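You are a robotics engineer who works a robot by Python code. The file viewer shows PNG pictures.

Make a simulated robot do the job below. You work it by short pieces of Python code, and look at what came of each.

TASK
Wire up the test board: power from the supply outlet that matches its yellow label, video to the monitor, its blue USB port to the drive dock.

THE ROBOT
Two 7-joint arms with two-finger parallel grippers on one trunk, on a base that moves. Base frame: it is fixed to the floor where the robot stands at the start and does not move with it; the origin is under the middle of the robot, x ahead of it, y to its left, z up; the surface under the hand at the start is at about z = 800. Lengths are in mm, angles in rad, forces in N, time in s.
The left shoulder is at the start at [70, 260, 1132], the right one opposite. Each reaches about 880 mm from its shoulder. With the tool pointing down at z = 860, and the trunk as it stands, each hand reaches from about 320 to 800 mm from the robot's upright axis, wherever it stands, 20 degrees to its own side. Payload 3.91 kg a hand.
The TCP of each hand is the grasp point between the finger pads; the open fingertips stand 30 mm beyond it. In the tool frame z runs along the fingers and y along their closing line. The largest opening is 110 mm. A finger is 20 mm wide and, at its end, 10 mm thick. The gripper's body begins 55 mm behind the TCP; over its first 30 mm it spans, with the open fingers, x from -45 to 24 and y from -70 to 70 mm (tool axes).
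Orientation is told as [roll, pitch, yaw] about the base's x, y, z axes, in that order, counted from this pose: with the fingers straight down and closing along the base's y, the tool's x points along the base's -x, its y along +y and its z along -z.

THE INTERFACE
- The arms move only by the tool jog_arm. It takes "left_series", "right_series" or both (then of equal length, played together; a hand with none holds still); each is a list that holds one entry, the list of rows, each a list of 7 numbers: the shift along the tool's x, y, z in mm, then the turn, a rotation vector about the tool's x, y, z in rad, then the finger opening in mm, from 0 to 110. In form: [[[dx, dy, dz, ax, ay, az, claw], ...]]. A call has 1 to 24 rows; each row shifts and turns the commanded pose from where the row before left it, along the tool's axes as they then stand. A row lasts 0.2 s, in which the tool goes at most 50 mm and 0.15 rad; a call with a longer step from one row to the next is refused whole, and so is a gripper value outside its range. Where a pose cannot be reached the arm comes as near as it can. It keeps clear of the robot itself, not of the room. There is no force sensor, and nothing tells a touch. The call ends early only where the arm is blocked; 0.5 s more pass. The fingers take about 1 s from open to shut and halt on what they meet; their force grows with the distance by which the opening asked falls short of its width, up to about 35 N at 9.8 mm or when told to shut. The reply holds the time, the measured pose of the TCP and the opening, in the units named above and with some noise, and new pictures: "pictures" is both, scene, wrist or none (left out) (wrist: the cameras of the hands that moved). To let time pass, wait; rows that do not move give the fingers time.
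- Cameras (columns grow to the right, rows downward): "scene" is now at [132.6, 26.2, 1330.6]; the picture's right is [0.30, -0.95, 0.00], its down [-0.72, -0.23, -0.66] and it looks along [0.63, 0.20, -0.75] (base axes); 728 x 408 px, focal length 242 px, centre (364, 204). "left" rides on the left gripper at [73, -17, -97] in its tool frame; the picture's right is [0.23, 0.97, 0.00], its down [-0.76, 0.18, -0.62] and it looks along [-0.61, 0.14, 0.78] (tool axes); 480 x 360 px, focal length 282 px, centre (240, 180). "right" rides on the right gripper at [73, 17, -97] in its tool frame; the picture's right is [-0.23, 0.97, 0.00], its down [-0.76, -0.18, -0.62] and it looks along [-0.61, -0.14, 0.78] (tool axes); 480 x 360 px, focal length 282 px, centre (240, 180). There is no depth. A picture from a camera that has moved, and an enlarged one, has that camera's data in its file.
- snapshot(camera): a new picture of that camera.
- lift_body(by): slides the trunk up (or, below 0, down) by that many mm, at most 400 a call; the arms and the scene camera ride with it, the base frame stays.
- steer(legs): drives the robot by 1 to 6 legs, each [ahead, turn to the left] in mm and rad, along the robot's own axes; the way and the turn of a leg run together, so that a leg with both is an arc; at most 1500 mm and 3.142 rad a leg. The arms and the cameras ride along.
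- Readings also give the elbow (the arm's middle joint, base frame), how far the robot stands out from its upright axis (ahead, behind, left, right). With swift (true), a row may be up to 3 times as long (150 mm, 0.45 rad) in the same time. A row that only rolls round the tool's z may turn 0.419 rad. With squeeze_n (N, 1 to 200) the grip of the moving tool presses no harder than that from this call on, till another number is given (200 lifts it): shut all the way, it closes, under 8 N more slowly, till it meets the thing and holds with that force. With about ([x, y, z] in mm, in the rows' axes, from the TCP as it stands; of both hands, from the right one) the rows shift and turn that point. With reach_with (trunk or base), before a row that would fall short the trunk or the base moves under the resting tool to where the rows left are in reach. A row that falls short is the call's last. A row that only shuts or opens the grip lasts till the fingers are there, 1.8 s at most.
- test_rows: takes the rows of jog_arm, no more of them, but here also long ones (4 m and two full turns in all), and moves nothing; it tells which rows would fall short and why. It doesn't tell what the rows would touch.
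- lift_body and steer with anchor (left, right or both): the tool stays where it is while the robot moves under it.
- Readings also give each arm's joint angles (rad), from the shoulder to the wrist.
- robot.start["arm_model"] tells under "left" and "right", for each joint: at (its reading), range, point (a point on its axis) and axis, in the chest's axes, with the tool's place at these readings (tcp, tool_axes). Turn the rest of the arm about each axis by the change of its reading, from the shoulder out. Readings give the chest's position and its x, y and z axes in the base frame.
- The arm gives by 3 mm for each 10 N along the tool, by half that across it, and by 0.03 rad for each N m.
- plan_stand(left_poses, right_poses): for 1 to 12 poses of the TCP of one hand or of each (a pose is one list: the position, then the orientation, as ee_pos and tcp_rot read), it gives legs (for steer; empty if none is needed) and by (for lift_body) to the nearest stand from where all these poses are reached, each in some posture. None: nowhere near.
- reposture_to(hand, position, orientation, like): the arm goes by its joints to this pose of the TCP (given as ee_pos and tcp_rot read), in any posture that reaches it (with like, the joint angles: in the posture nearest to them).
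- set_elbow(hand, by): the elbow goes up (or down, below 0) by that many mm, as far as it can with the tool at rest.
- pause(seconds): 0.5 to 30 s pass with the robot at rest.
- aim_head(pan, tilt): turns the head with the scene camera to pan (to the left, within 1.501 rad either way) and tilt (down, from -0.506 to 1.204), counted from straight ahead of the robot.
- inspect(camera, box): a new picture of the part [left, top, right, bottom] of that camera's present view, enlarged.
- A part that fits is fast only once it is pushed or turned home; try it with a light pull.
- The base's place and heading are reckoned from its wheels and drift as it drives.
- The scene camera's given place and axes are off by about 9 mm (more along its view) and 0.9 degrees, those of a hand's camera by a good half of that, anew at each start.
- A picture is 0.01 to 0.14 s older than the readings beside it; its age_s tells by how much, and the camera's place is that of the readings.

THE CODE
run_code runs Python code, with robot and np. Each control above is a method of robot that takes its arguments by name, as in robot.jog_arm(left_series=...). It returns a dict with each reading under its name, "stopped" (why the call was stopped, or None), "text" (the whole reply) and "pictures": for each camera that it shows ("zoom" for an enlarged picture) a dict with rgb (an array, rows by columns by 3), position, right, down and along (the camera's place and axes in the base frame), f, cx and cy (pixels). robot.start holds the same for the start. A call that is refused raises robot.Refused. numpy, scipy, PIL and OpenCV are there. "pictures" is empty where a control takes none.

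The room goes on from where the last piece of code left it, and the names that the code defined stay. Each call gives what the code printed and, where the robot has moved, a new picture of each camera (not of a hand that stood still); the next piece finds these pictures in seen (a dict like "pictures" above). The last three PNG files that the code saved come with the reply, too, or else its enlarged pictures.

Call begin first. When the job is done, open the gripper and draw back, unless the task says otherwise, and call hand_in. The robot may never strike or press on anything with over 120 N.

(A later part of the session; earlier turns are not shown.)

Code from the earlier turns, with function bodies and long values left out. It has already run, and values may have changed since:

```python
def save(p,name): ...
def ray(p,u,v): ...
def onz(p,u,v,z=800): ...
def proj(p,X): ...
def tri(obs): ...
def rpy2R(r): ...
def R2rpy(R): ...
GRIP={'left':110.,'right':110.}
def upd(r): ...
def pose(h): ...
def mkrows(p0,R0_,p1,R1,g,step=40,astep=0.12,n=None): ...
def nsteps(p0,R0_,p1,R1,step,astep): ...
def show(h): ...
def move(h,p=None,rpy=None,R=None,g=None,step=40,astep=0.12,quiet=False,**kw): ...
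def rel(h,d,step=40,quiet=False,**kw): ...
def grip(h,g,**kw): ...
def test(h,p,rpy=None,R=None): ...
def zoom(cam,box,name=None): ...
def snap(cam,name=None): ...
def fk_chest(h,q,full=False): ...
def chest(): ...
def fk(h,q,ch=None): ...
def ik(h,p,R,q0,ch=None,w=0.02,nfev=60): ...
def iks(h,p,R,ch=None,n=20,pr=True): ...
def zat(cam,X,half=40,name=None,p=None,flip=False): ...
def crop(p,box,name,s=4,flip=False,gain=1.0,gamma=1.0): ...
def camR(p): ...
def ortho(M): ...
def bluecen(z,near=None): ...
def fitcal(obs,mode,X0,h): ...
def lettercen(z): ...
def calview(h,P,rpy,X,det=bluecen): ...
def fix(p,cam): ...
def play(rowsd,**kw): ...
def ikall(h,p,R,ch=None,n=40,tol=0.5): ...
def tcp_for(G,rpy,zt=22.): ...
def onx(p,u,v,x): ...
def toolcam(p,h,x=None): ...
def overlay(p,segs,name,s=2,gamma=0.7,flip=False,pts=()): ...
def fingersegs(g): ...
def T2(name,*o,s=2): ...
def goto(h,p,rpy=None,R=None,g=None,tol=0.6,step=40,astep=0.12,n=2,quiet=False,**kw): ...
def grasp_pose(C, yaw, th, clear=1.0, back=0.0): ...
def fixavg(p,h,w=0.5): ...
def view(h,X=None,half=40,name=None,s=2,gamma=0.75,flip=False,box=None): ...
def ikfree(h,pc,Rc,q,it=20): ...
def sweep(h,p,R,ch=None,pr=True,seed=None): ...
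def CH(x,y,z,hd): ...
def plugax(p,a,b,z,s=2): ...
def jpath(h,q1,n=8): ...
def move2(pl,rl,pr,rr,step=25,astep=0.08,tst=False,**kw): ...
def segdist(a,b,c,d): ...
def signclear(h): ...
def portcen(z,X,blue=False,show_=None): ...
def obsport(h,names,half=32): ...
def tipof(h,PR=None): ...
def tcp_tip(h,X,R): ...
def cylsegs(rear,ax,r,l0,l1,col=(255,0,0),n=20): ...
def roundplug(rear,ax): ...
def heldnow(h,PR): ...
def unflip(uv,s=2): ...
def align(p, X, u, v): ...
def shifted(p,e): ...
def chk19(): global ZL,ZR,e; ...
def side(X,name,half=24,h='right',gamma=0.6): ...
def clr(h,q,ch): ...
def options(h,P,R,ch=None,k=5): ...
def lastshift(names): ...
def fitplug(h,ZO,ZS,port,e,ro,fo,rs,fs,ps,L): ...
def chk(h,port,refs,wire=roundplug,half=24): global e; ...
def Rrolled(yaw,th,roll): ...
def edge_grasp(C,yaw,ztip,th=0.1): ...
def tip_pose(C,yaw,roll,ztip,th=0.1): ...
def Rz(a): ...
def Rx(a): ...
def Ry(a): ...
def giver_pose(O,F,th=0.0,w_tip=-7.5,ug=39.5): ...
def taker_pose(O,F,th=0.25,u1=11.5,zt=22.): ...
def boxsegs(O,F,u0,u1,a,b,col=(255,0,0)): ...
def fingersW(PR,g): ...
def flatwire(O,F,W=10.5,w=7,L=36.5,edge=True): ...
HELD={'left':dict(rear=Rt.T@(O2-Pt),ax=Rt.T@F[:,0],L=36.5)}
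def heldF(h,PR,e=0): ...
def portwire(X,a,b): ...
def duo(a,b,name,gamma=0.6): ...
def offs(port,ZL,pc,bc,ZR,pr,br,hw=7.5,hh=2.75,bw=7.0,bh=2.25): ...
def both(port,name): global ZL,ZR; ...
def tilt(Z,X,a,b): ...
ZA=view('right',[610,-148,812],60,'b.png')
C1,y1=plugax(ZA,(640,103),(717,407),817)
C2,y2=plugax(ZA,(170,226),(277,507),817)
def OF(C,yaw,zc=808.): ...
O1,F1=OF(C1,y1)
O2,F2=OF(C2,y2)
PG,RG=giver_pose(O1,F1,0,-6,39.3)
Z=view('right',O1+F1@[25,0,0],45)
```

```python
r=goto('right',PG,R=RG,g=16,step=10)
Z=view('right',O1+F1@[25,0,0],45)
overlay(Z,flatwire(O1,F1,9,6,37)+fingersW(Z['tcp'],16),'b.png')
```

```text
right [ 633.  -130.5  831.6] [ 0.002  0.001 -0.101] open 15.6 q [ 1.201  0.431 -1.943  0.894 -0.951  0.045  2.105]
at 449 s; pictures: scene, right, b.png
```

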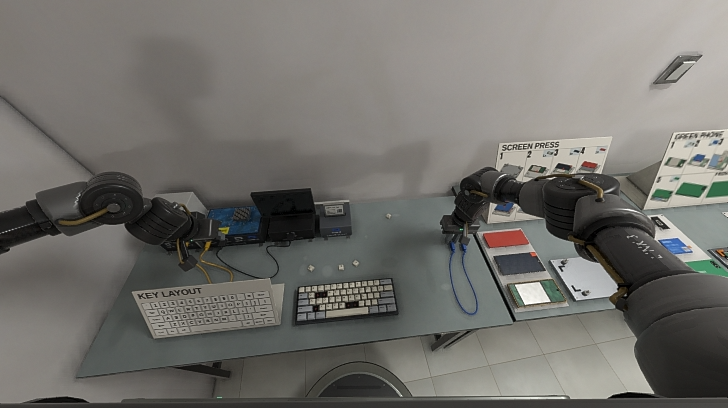

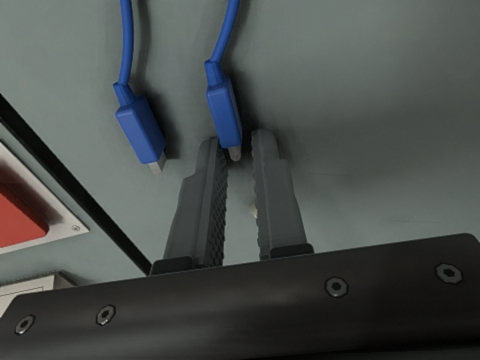

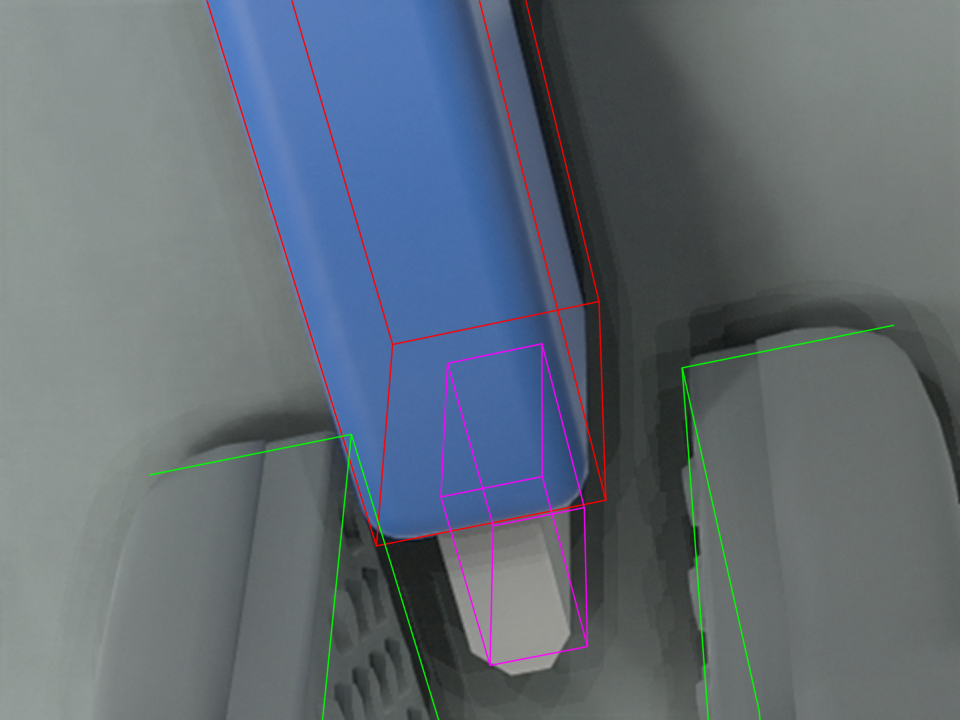

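```python
r=grip('right',0)
Z=view('right',O1+F1@[20,0,0],45)
P,R=Z['tcp'];GO=R.T@(O1-P);GF=R.T@F1;print(GO)
overlay(Z,flatwire(O1,F1,9,6,37),'a.png')
r=rel('right',[-3,0,30],step=12)
Z=view('right',box=[185,70,275,170]);P,R=Z['tcp']
overlay(Z,flatwire(P+R@GO,R@GF,9,6,37),'b.png')
```

```text
right [ 632.  -130.   831.5] [-0.002 -0.002 -0.099] open 2.7 q [ 1.201  0.435 -1.939  0.902 -0.949  0.038  2.108]
[40.402 -0.121 23.657]
right [ 629.7 -130.2  862.8] [-0.002 -0.002 -0.099] open 2.7 q [ 1.251  0.496 -1.906  1.037 -1.009 -0.009  2.152]
at 451 s; pictures: scene, right, a.png, b.png
```

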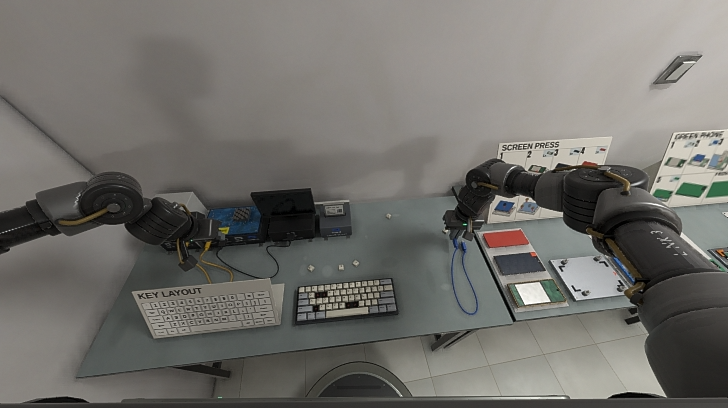

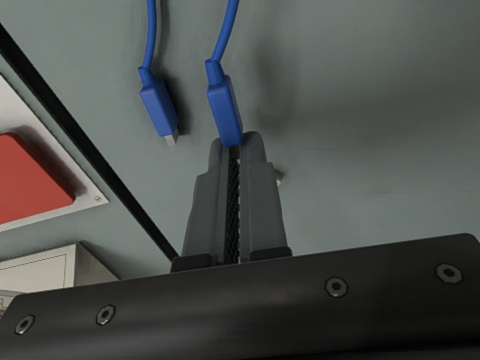

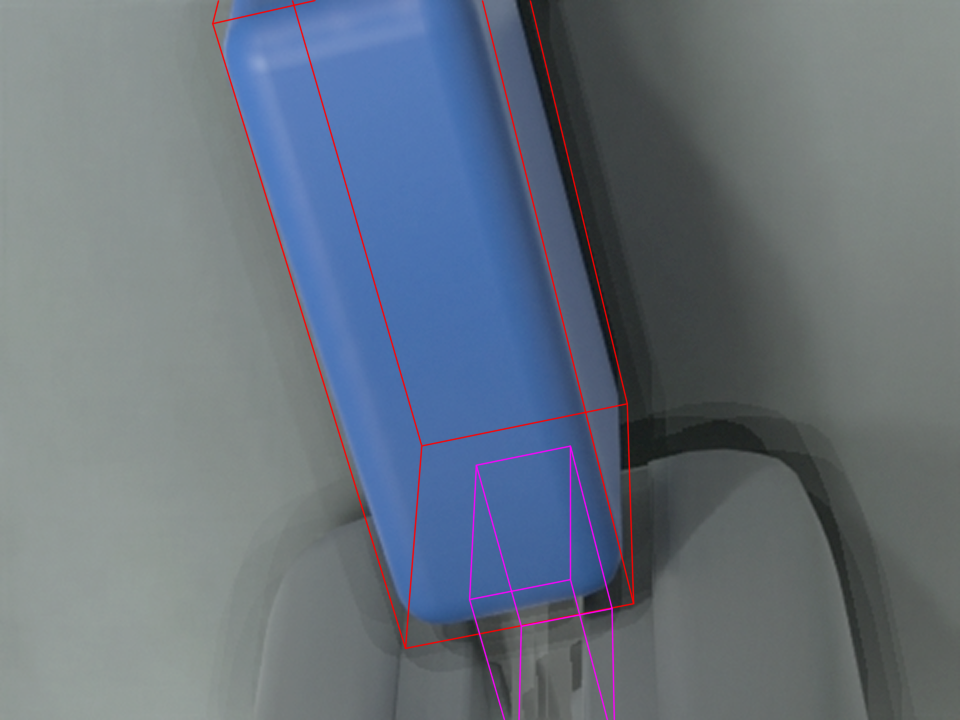

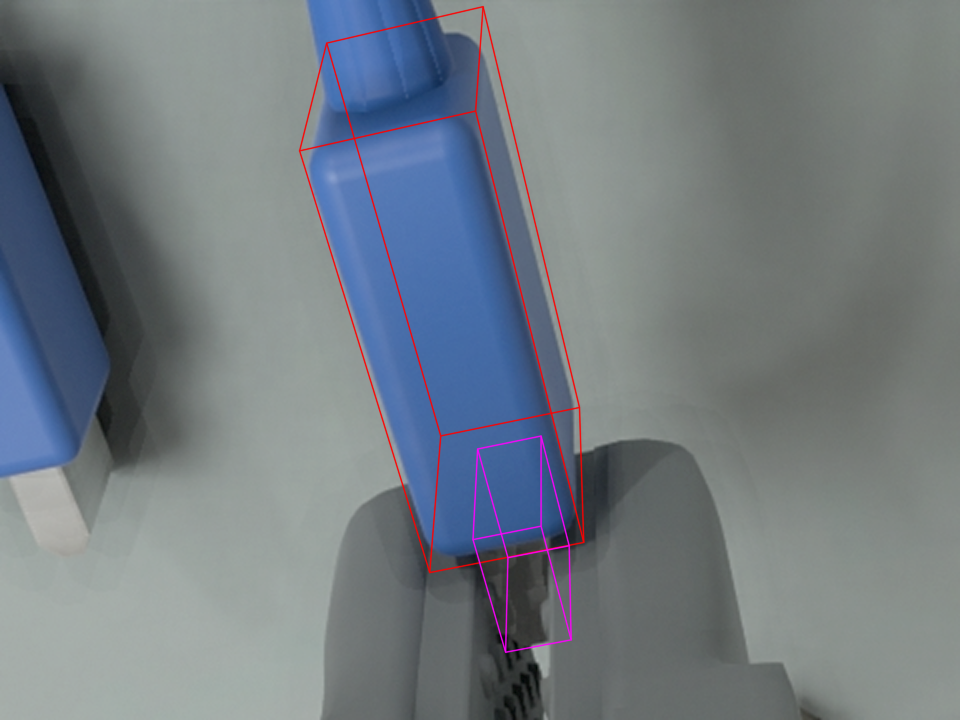

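```python
def giver_for(O,F):
    R=F@GF.T;return O-R@GO,R
OH=np.array([580,80,955.]);FH=Rz(0.0)@Rx(0.785)
r=move('right',[615,-100,940],rpy=[0.2,0,-0.08],step=20)
PGh,RGh=giver_for(OH,FH);print(PGh,R2rpy(RGh))
r=goto('right',PGh,R=RGh,step=20,astep=0.08)
PT,RT=taker_pose(OH,FH,0.25,11);print(PT,R2rpy(RT),PT-90*RT[:,2])
p=view('scene',name='s.png')
```

```text
right [ 612.7 -101.8  939.7] [ 0.201 -0.003 -0.079] open 2.7 q [ 1.342  0.668 -1.791  1.353 -1.056  0.058  2.225]
[620.338  63.281 971.89 ] [ 0.783 -0.001 -0.003]
right [621.9  63.1 970.6] [ 0.78   0.006 -0.007] open 2.7 q [ 1.19   0.593 -1.595  1.361 -0.808  0.38   2.238]
[585.557  95.079 970.067] [-0.802 -0.176  0.179] [ 563.291  156.764 1031.703]
at 456 s; pictures: scene, right, s.png
```

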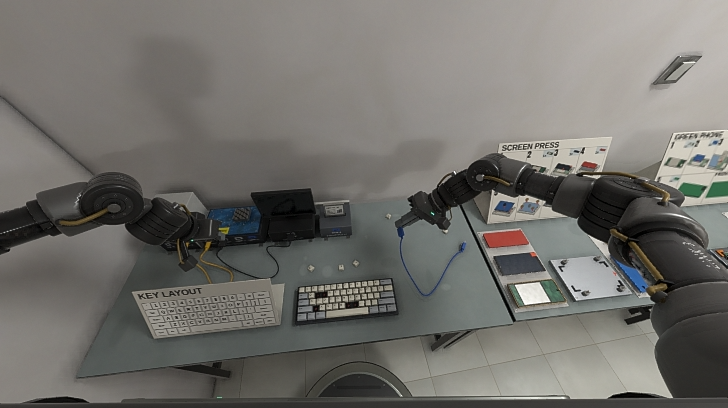

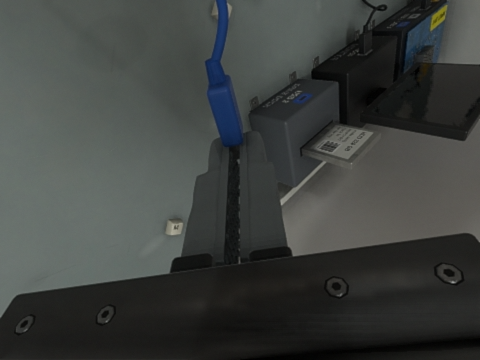

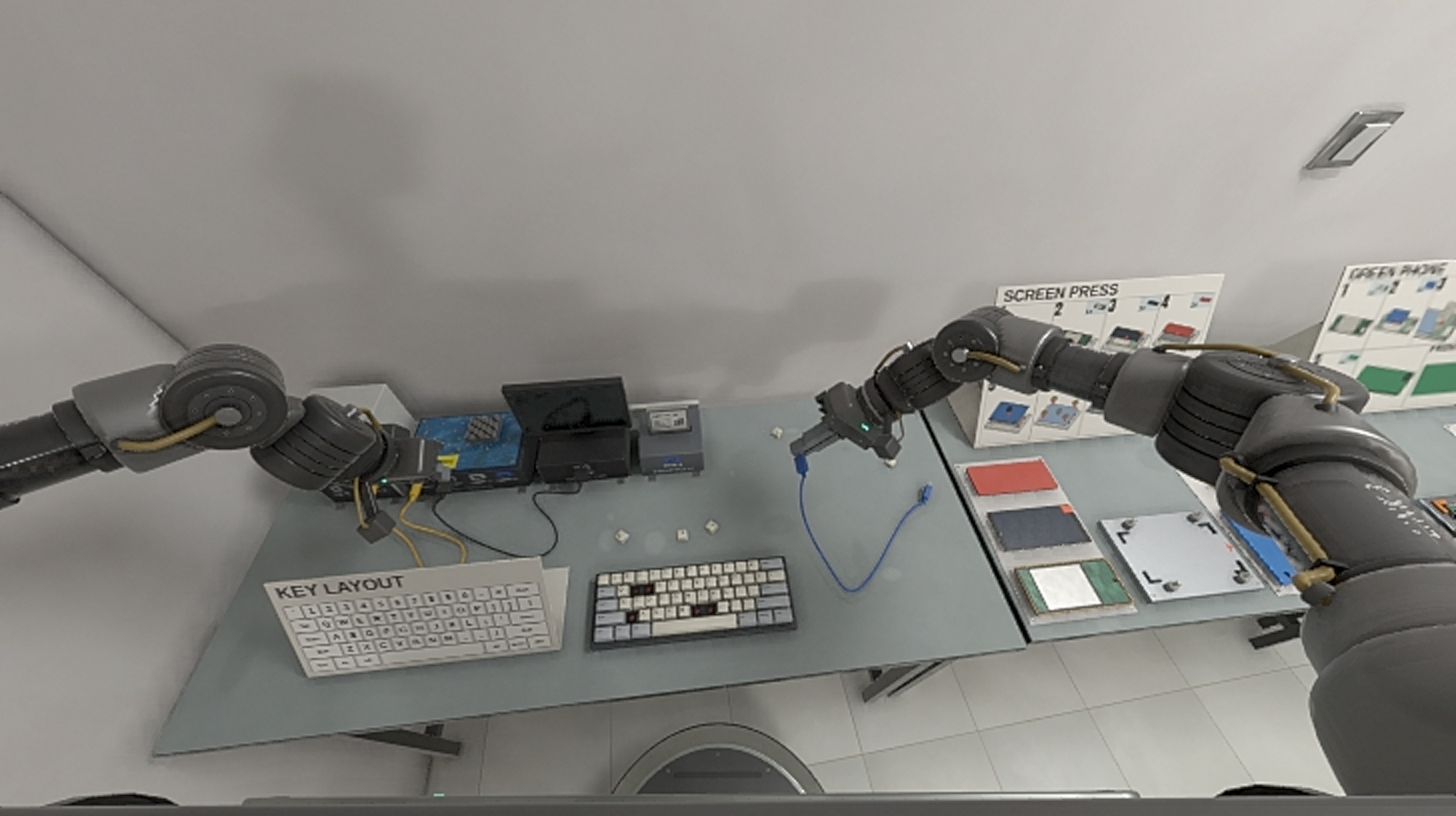

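```python
GRIP['left']=42.
r=move('left',[585,400,1030],rpy=[-0.4,-0.25,0.05],step=30)
r=goto('left',PT-70*RT[:,2],R=RT,step=25,astep=0.08)
Z=view('left',OH+FH@[18,0,0],40)
P,R=pose('right');On,Fn=P+R@GO,R@GF
overlay(Z,flatwire(On,Fn,9,6,37)+fingersW((PT,RT),30),'a.png')
```

```text
left [ 582.3  399.2 1031.8] [-0.394 -0.25   0.048] open 41.8 q [ 1.166  0.801 -1.367  2.117 -1.169 -0.44   2.803]
left [ 570.   144.9 1016.8] [-0.803 -0.171  0.186] open 41.8 q [ 0.956  0.321 -1.339  1.819 -0.749 -0.62   2.683]
at 462 s; pictures: scene, left, a.png
```

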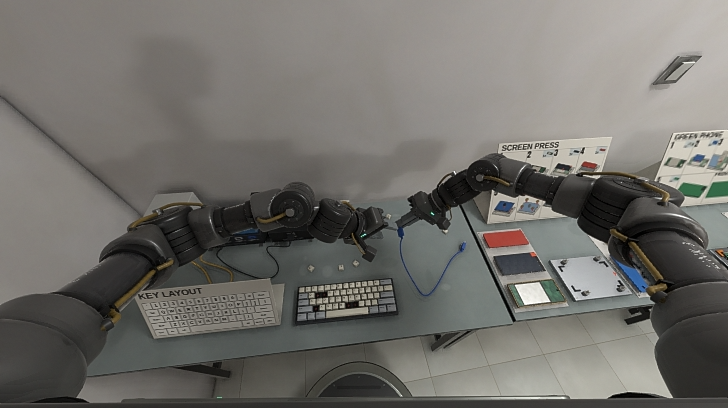

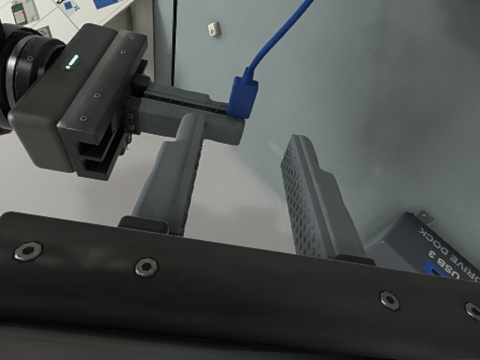

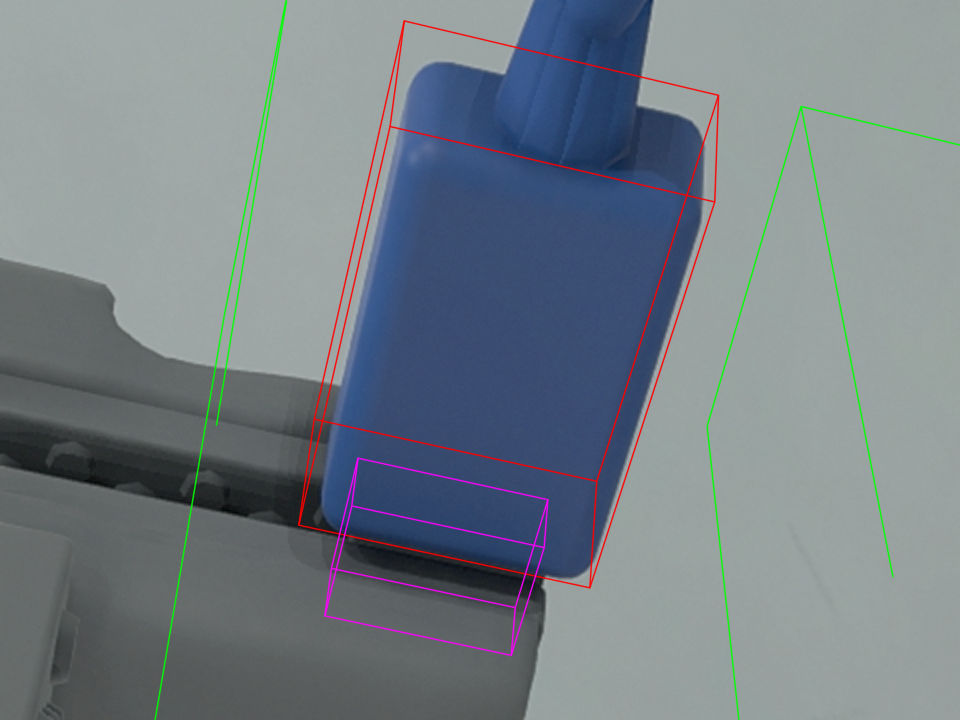

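```python
PT,RT=taker_pose(On+Fn@[0.7,0,0],Fn,0.25,11)
r=goto('left',PT-30*RT[:,2],R=RT,step=15,g=34)
Z=view('left',OH+FH@[18,0,0],45)
overlay(Z,flatwire(On,Fn,9,6,37)+fingersW((PT,RT),30),'a.png')
r=goto('left',PT,R=RT,step=10,g=30)
Z=view('left',OH+FH@[18,0,0],50)
overlay(Z,flatwire(On,Fn,9,6,37)+fingersW(Z['tcp'],30),'b.png')
Z2=view('right',OH+FH@[12,0,0],60)
overlay(Z2,flatwire(On,Fn,9,6,37)+fingersW(Z['tcp'],30),'c.png')
```

```text
left [580.8 115.6 991.2] [-0.809 -0.162  0.178] open 33.7 q [ 0.923  0.248 -1.349  1.667 -0.675 -0.571  2.571]
left [588.3  94.4 970.4] [-0.807 -0.161  0.17 ] open 29.8 q [ 0.918  0.192 -1.382  1.548 -0.609 -0.524  2.503]
at 466 s; pictures: scene, left, a.png, b.png, c.png
```

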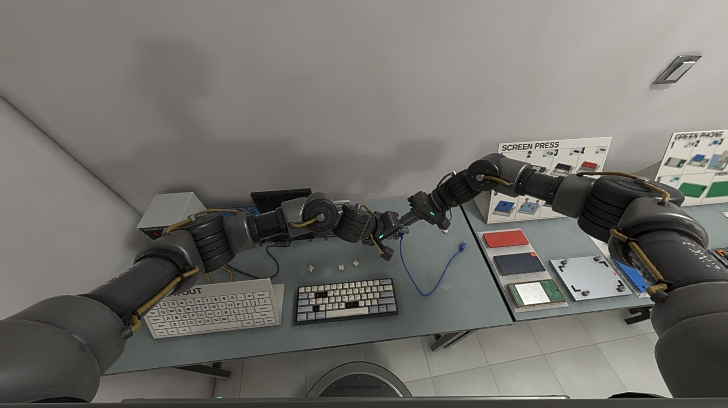

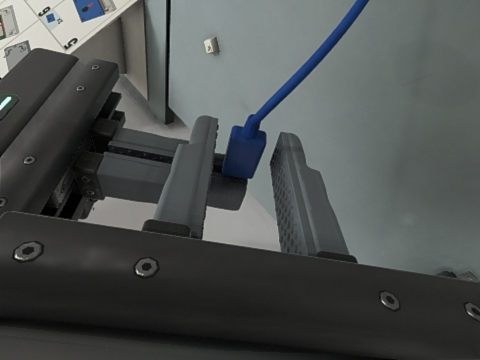

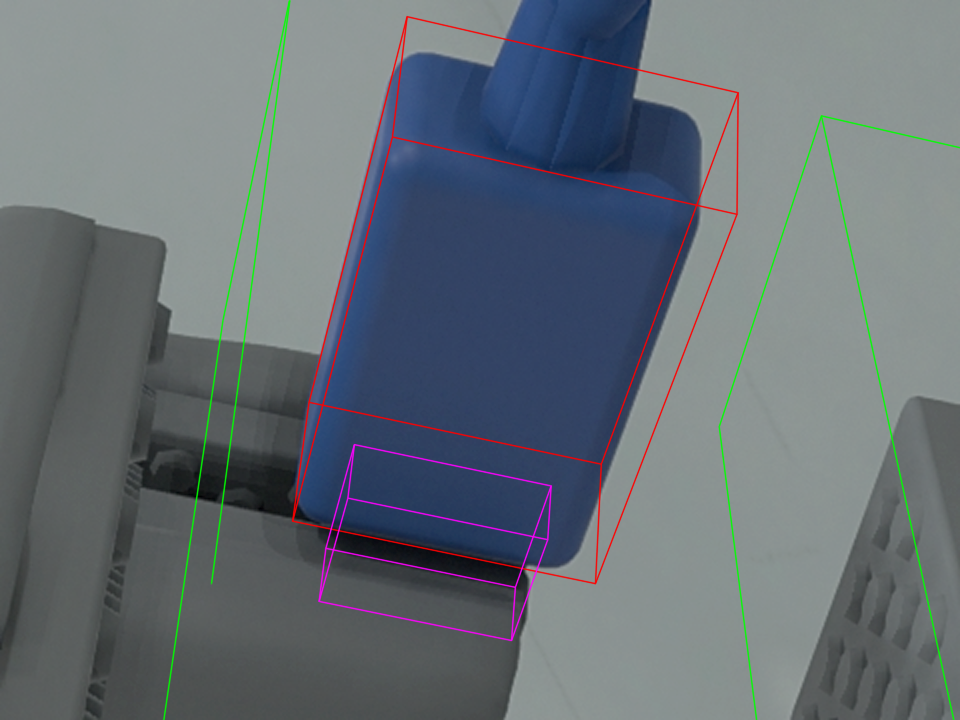

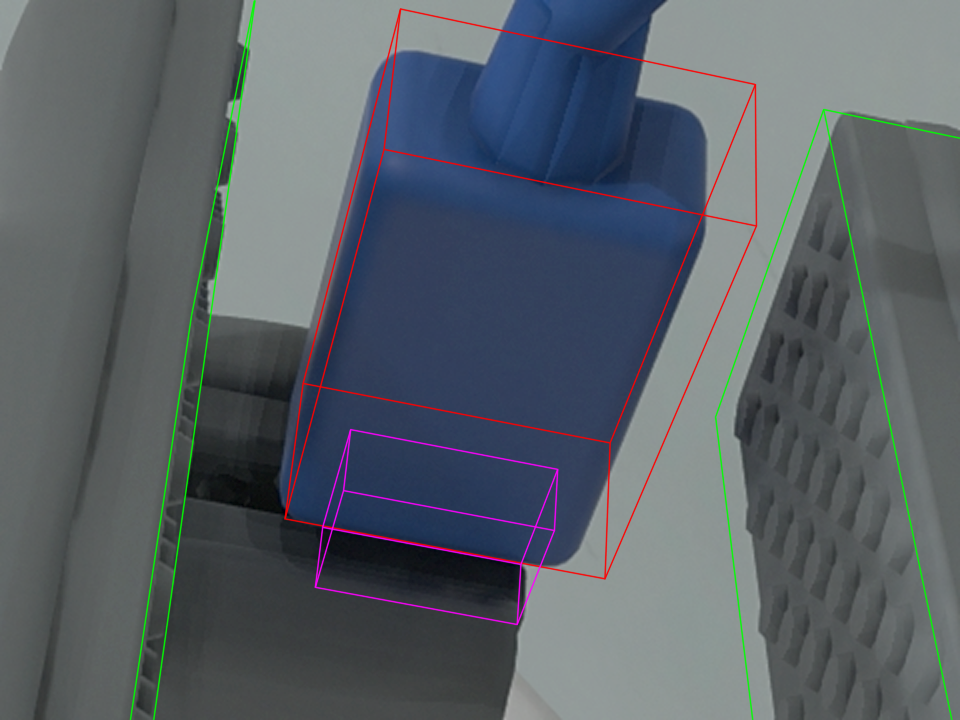

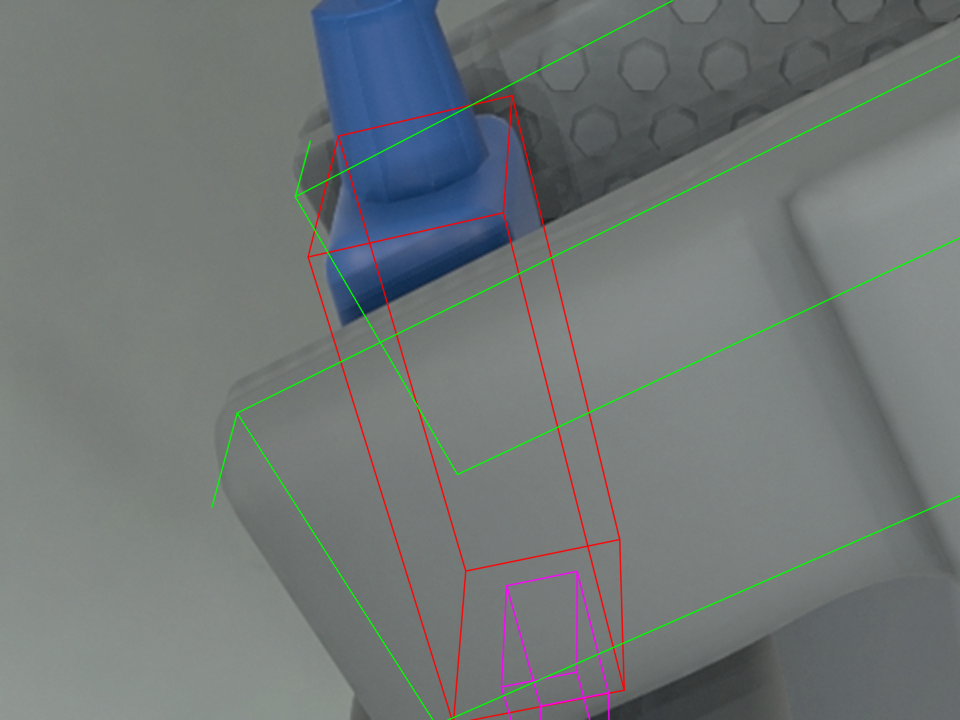

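```python
r=play({'left':[[0,-1.6,0,0,0,0,30]]})
r=grip('left',0)
Z=view('left',box=[190,100,290,190],name='a.png')
r=grip('right',16)
r=rel('right',FH@[4,0,25],step=10);r=rel('right',FH@[0,0,45],step=20)
HELD['left']=dict(rear=np.array([12.,-0.15,19.]),ax=np.array([-0.97,0,0.247]),L=37.)
Z=view('left',box=[190,110,290,200]);Oh,Fh=heldF('left',Z['tcp'])
overlay(Z,flatwire(Oh,Fh,9,6,37,False),'b.png')
Z2=view('right',Oh+Fh@[20,0,0],45)
overlay(Z2,flatwire(Oh,Fh,9,6,37,False)+fingersW(Z['tcp'],18),'c.png')
```

```text
left [588.1  94.6 970.4] [-0.805 -0.159  0.168] open 15.8 q [ 0.92   0.187 -1.381  1.543 -0.616 -0.525  2.506]
right [620.9  63.1 971.7] [ 0.777  0.    -0.005] open 16.5 q [ 1.189  0.595 -1.595  1.367 -0.803  0.374  2.234]
right [623.9  45.4 988.9] [ 0.777  0.    -0.005] open 16.5 q [ 1.222  0.63  -1.585  1.381 -0.838  0.403  2.231]
right [ 625.3   14.9 1019.3] [ 0.778  0.001 -0.005] open 16.5 q [ 1.274  0.693 -1.571  1.4   -0.895  0.456  2.218]
at 471 s; pictures: scene, right, left, a.png, b.png, c.png
```

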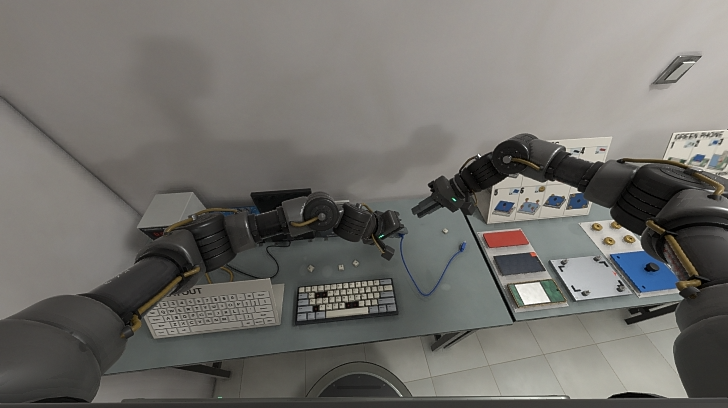

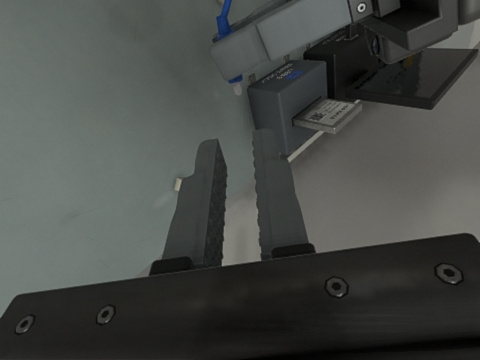

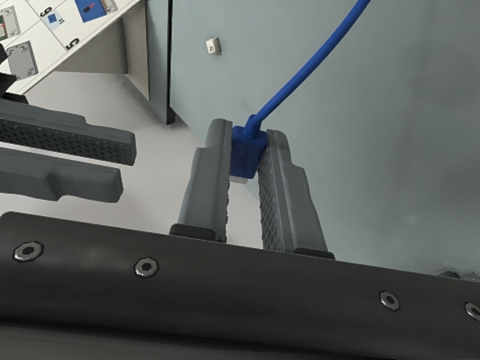

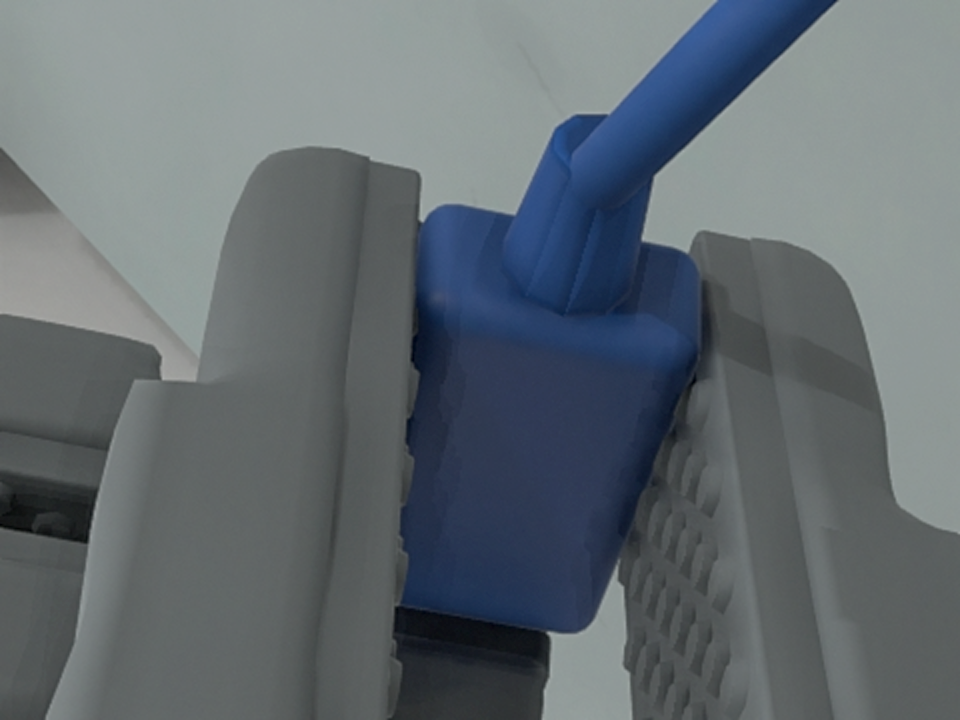

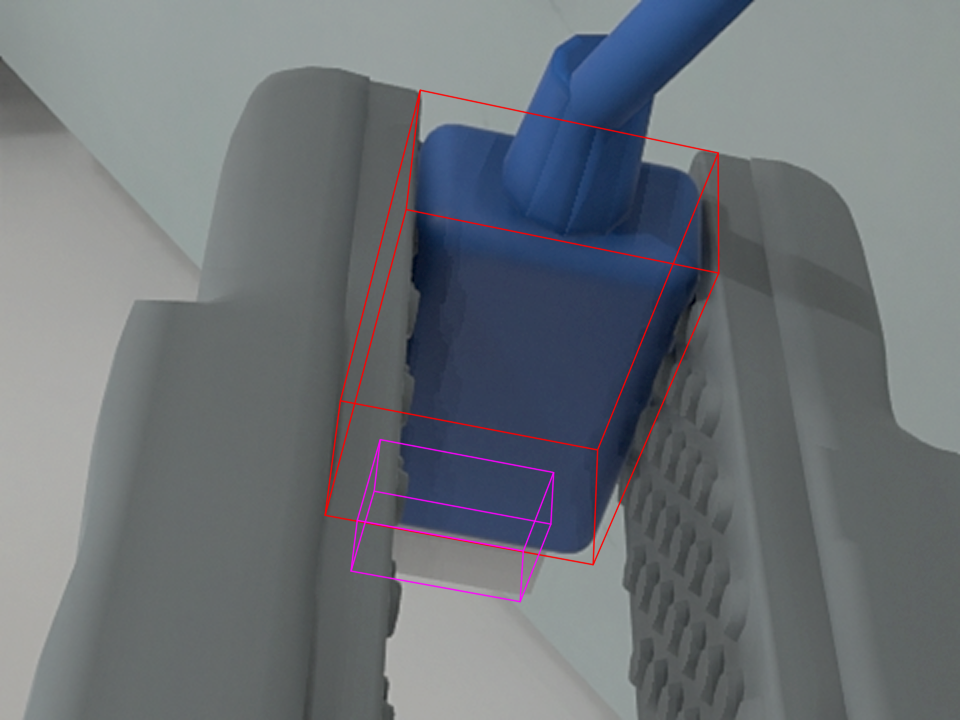

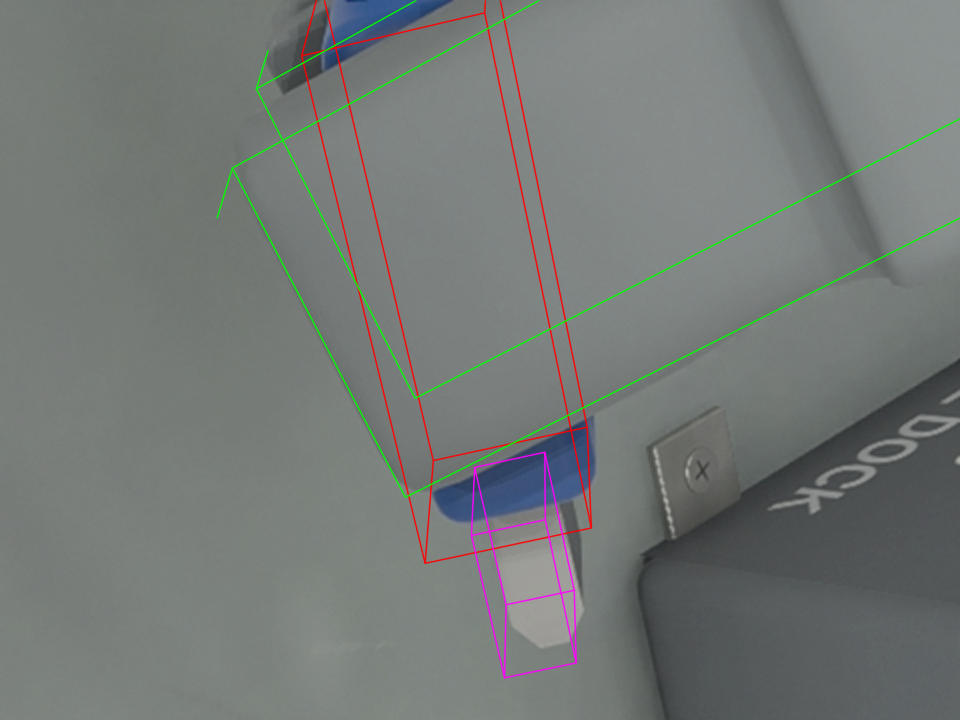

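```python
HELD['left']=dict(rear=np.array([12.,0.1,18.3]),ax=np.array([-0.97,0,0.247]),L=36.)
Z=view('scene',[595,-160,808],25,'a.png')
print(onz(Z,364,204,815))
sweep('right',[615,-180,880],rpy2R([0,0,-0.6]))
r=goto('right',[610,-175,900],rpy=[0,0,-0.5],g=20)
ZA=view('right',[595,-165,812],50,'b.png')
```

```text
[ 590.124 -156.169  815.   ]
    q3 0.04..0.32 q7 -1.0..1.5 m0.30 | q3 -0.83..-2.50 q7 2.1..2.9 m0.42
right [ 607.2 -176.4  896.3] [ 0.    -0.007 -0.503] open 20.5 q [ 1.283  0.656 -1.813  1.189 -1.096 -0.065  2.513]
at 475 s; pictures: scene, right, a.png, b.png
```

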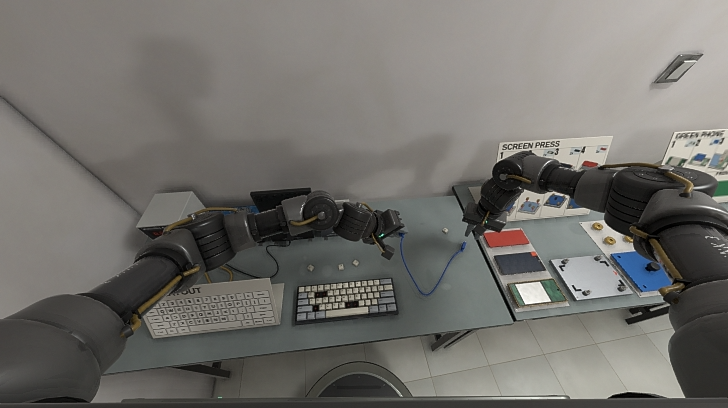

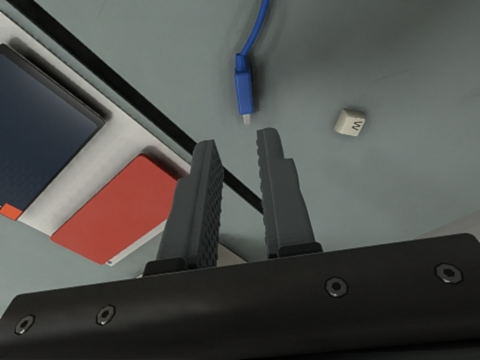

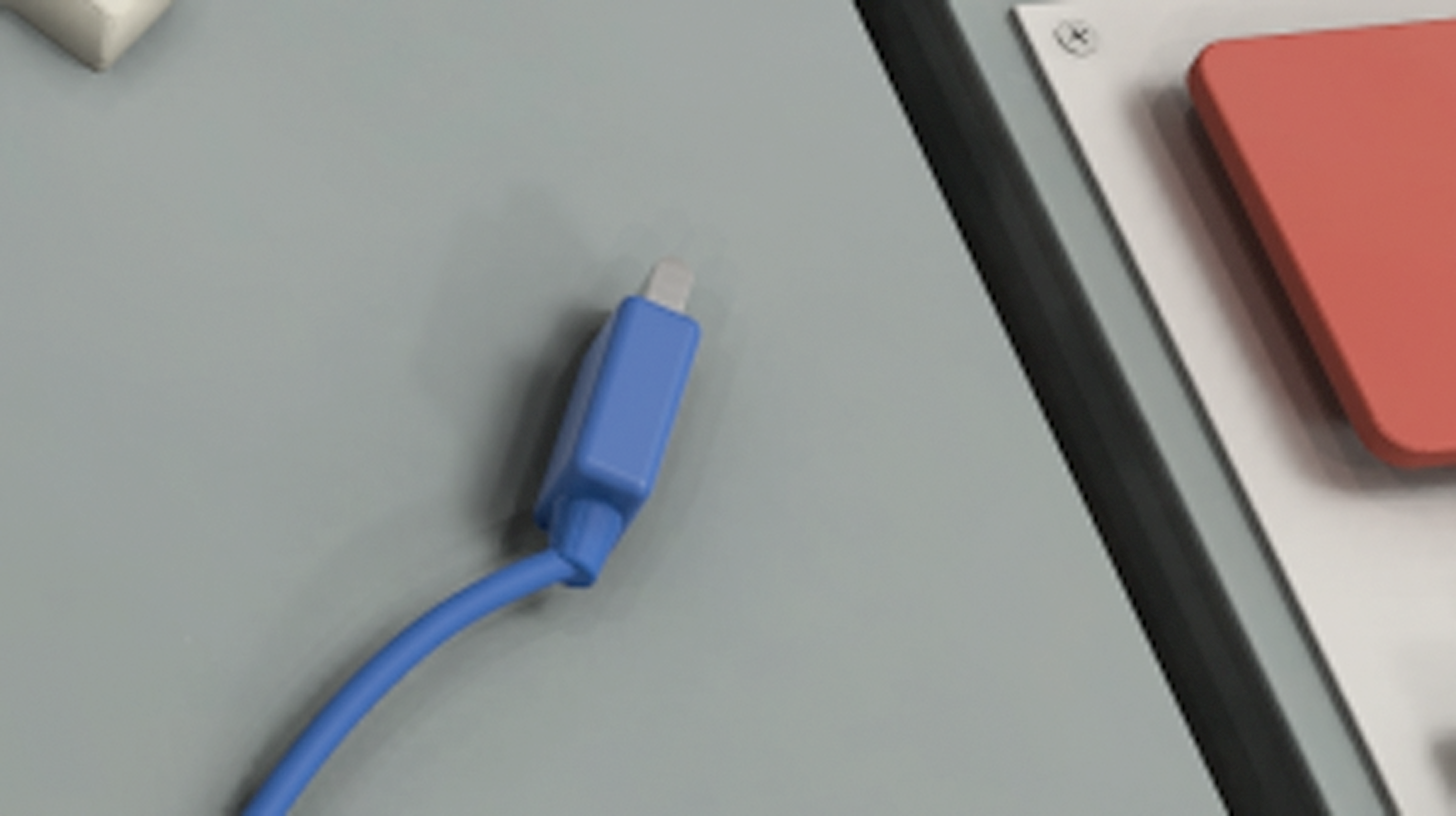

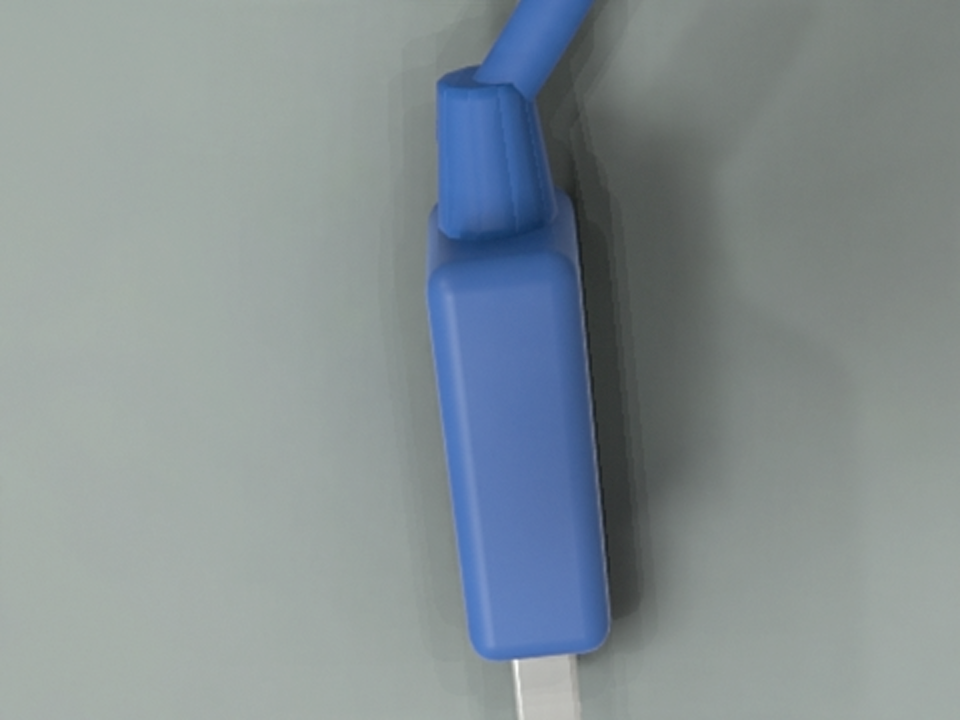

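```python
C2,y2=plugax(ZA,(503,277),(540,655),817)
O2,F2=OF(C2,y2)
overlay(ZA,flatwire(O2,F2,9,6,37),'a.png')
PG,RG=giver_pose(O2,F2,0,-6,39.3);print(PG)
r=goto('right',PG+[0,0,22],R=RG,g=16,step=25)
Z=view('right',O2+F2@[22,0,0],50)
overlay(Z,flatwire(O2,F2,9,6,37)+fingersW((PG,RG),16),'b.png')
```

```text
centre [ 601.362 -166.716  817.   ] len 26.0 yaw -0.619
[ 621.972 -181.388  832.   ]
right [ 621.8 -182.2  855.3] [-0.001  0.005 -0.621] open 15.9 q [ 1.203  0.55  -1.834  0.923 -1.021  0.016  2.506]
at 477 s; pictures: scene, right, a.png, b.png
```

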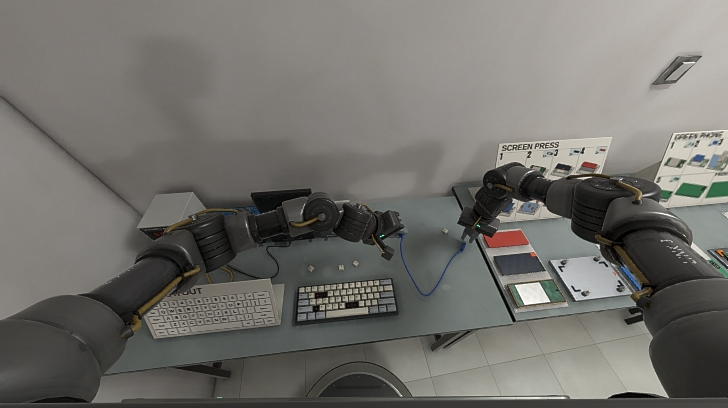

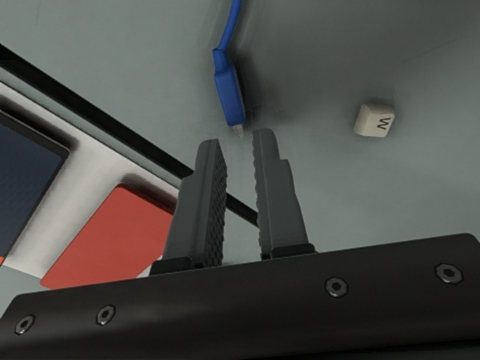

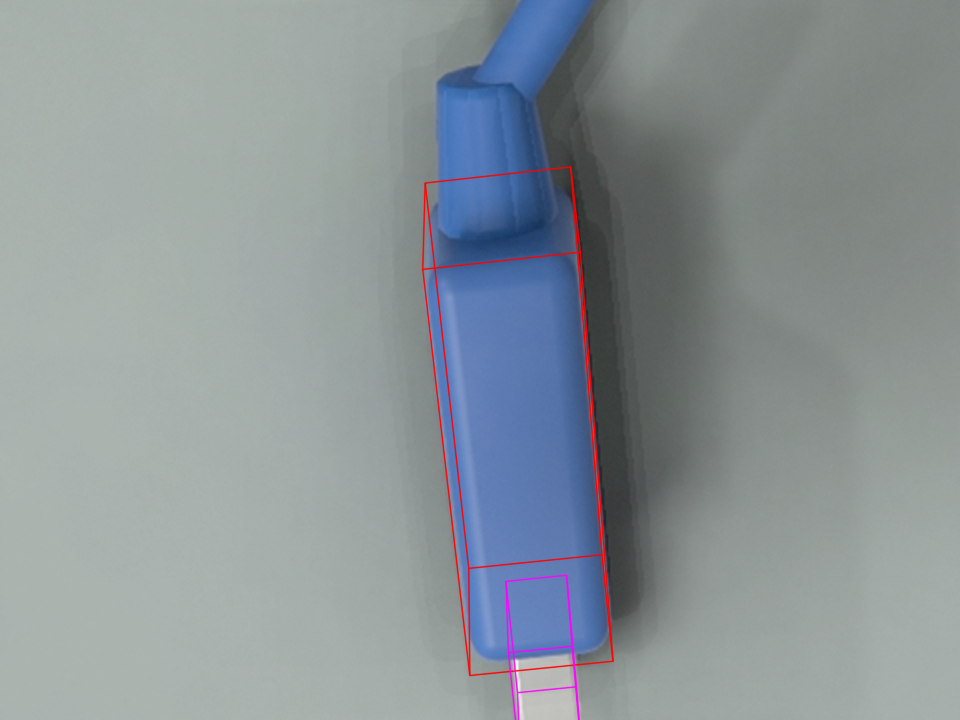

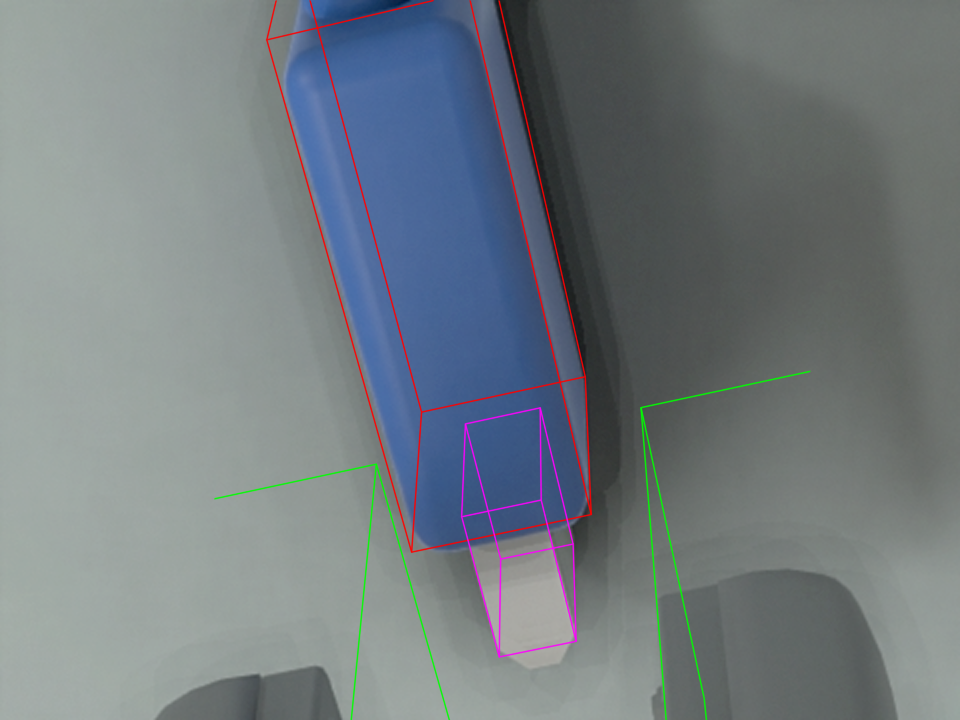

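```python
O2=O2+F2@[0.6,0,0]
PG,RG=giver_pose(O2,F2,0,-6,39.5)
r=goto('right',PG,R=RG,g=16,step=10)
Z=view('right',O2+F2@[25,0,0],45)
overlay(Z,flatwire(O2,F2,9,6,37)+fingersW(Z['tcp'],16),'b.png')
```

```text
right [ 623.5 -181.1  831.8] [-0.009  0.001 -0.616] open 15.9 q [ 1.161  0.501 -1.847  0.824 -0.99   0.035  2.464]
at 479 s; pictures: scene, right, b.png
```

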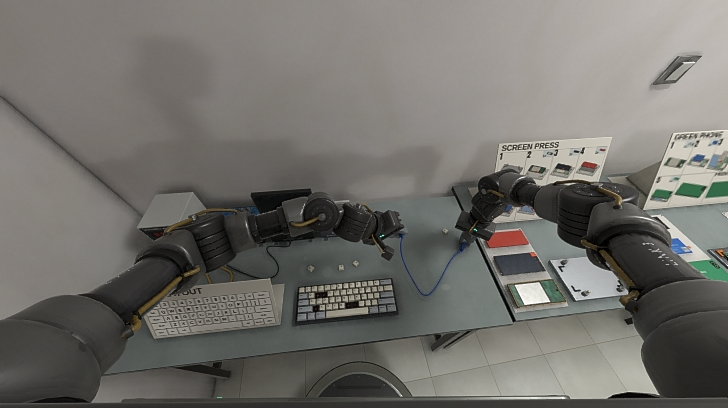

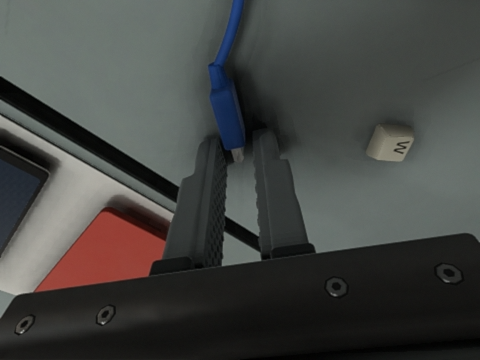

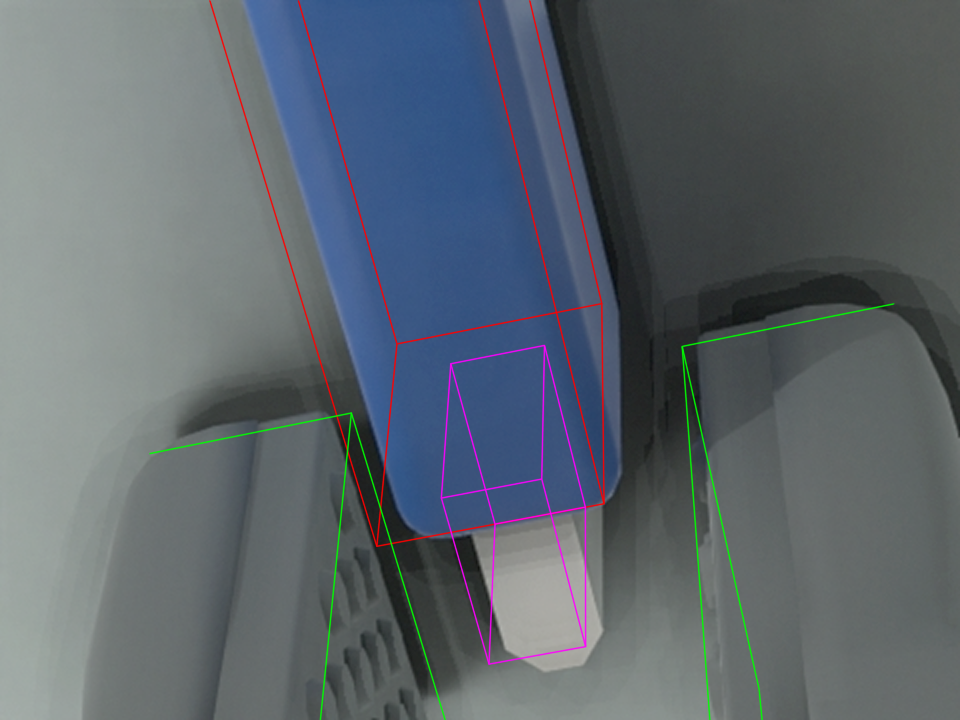

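```python
r=play({'right':[[-0.9,1.0,0,0,0,0,16]]})
r=grip('right',0)
r=rel('right',[-3,2,30],step=12)
Z=view('right',box=[185,70,275,170]);P,R=Z['tcp']
overlay(Z,flatwire(P+R@GO,R@GF,9,6,37),'b.png')
```

```text
right [ 623.6 -181.8  831.3] [-0.009  0.002 -0.616] open 3.4 q [ 1.161  0.492 -1.848  0.806 -0.99   0.042  2.457]
right [ 620.2 -179.2  861.4] [-0.009  0.002 -0.616] open 3.4 q [ 1.208  0.562 -1.806  0.963 -1.052 -0.019  2.513]
at 481 s; pictures: scene, right, b.png
```

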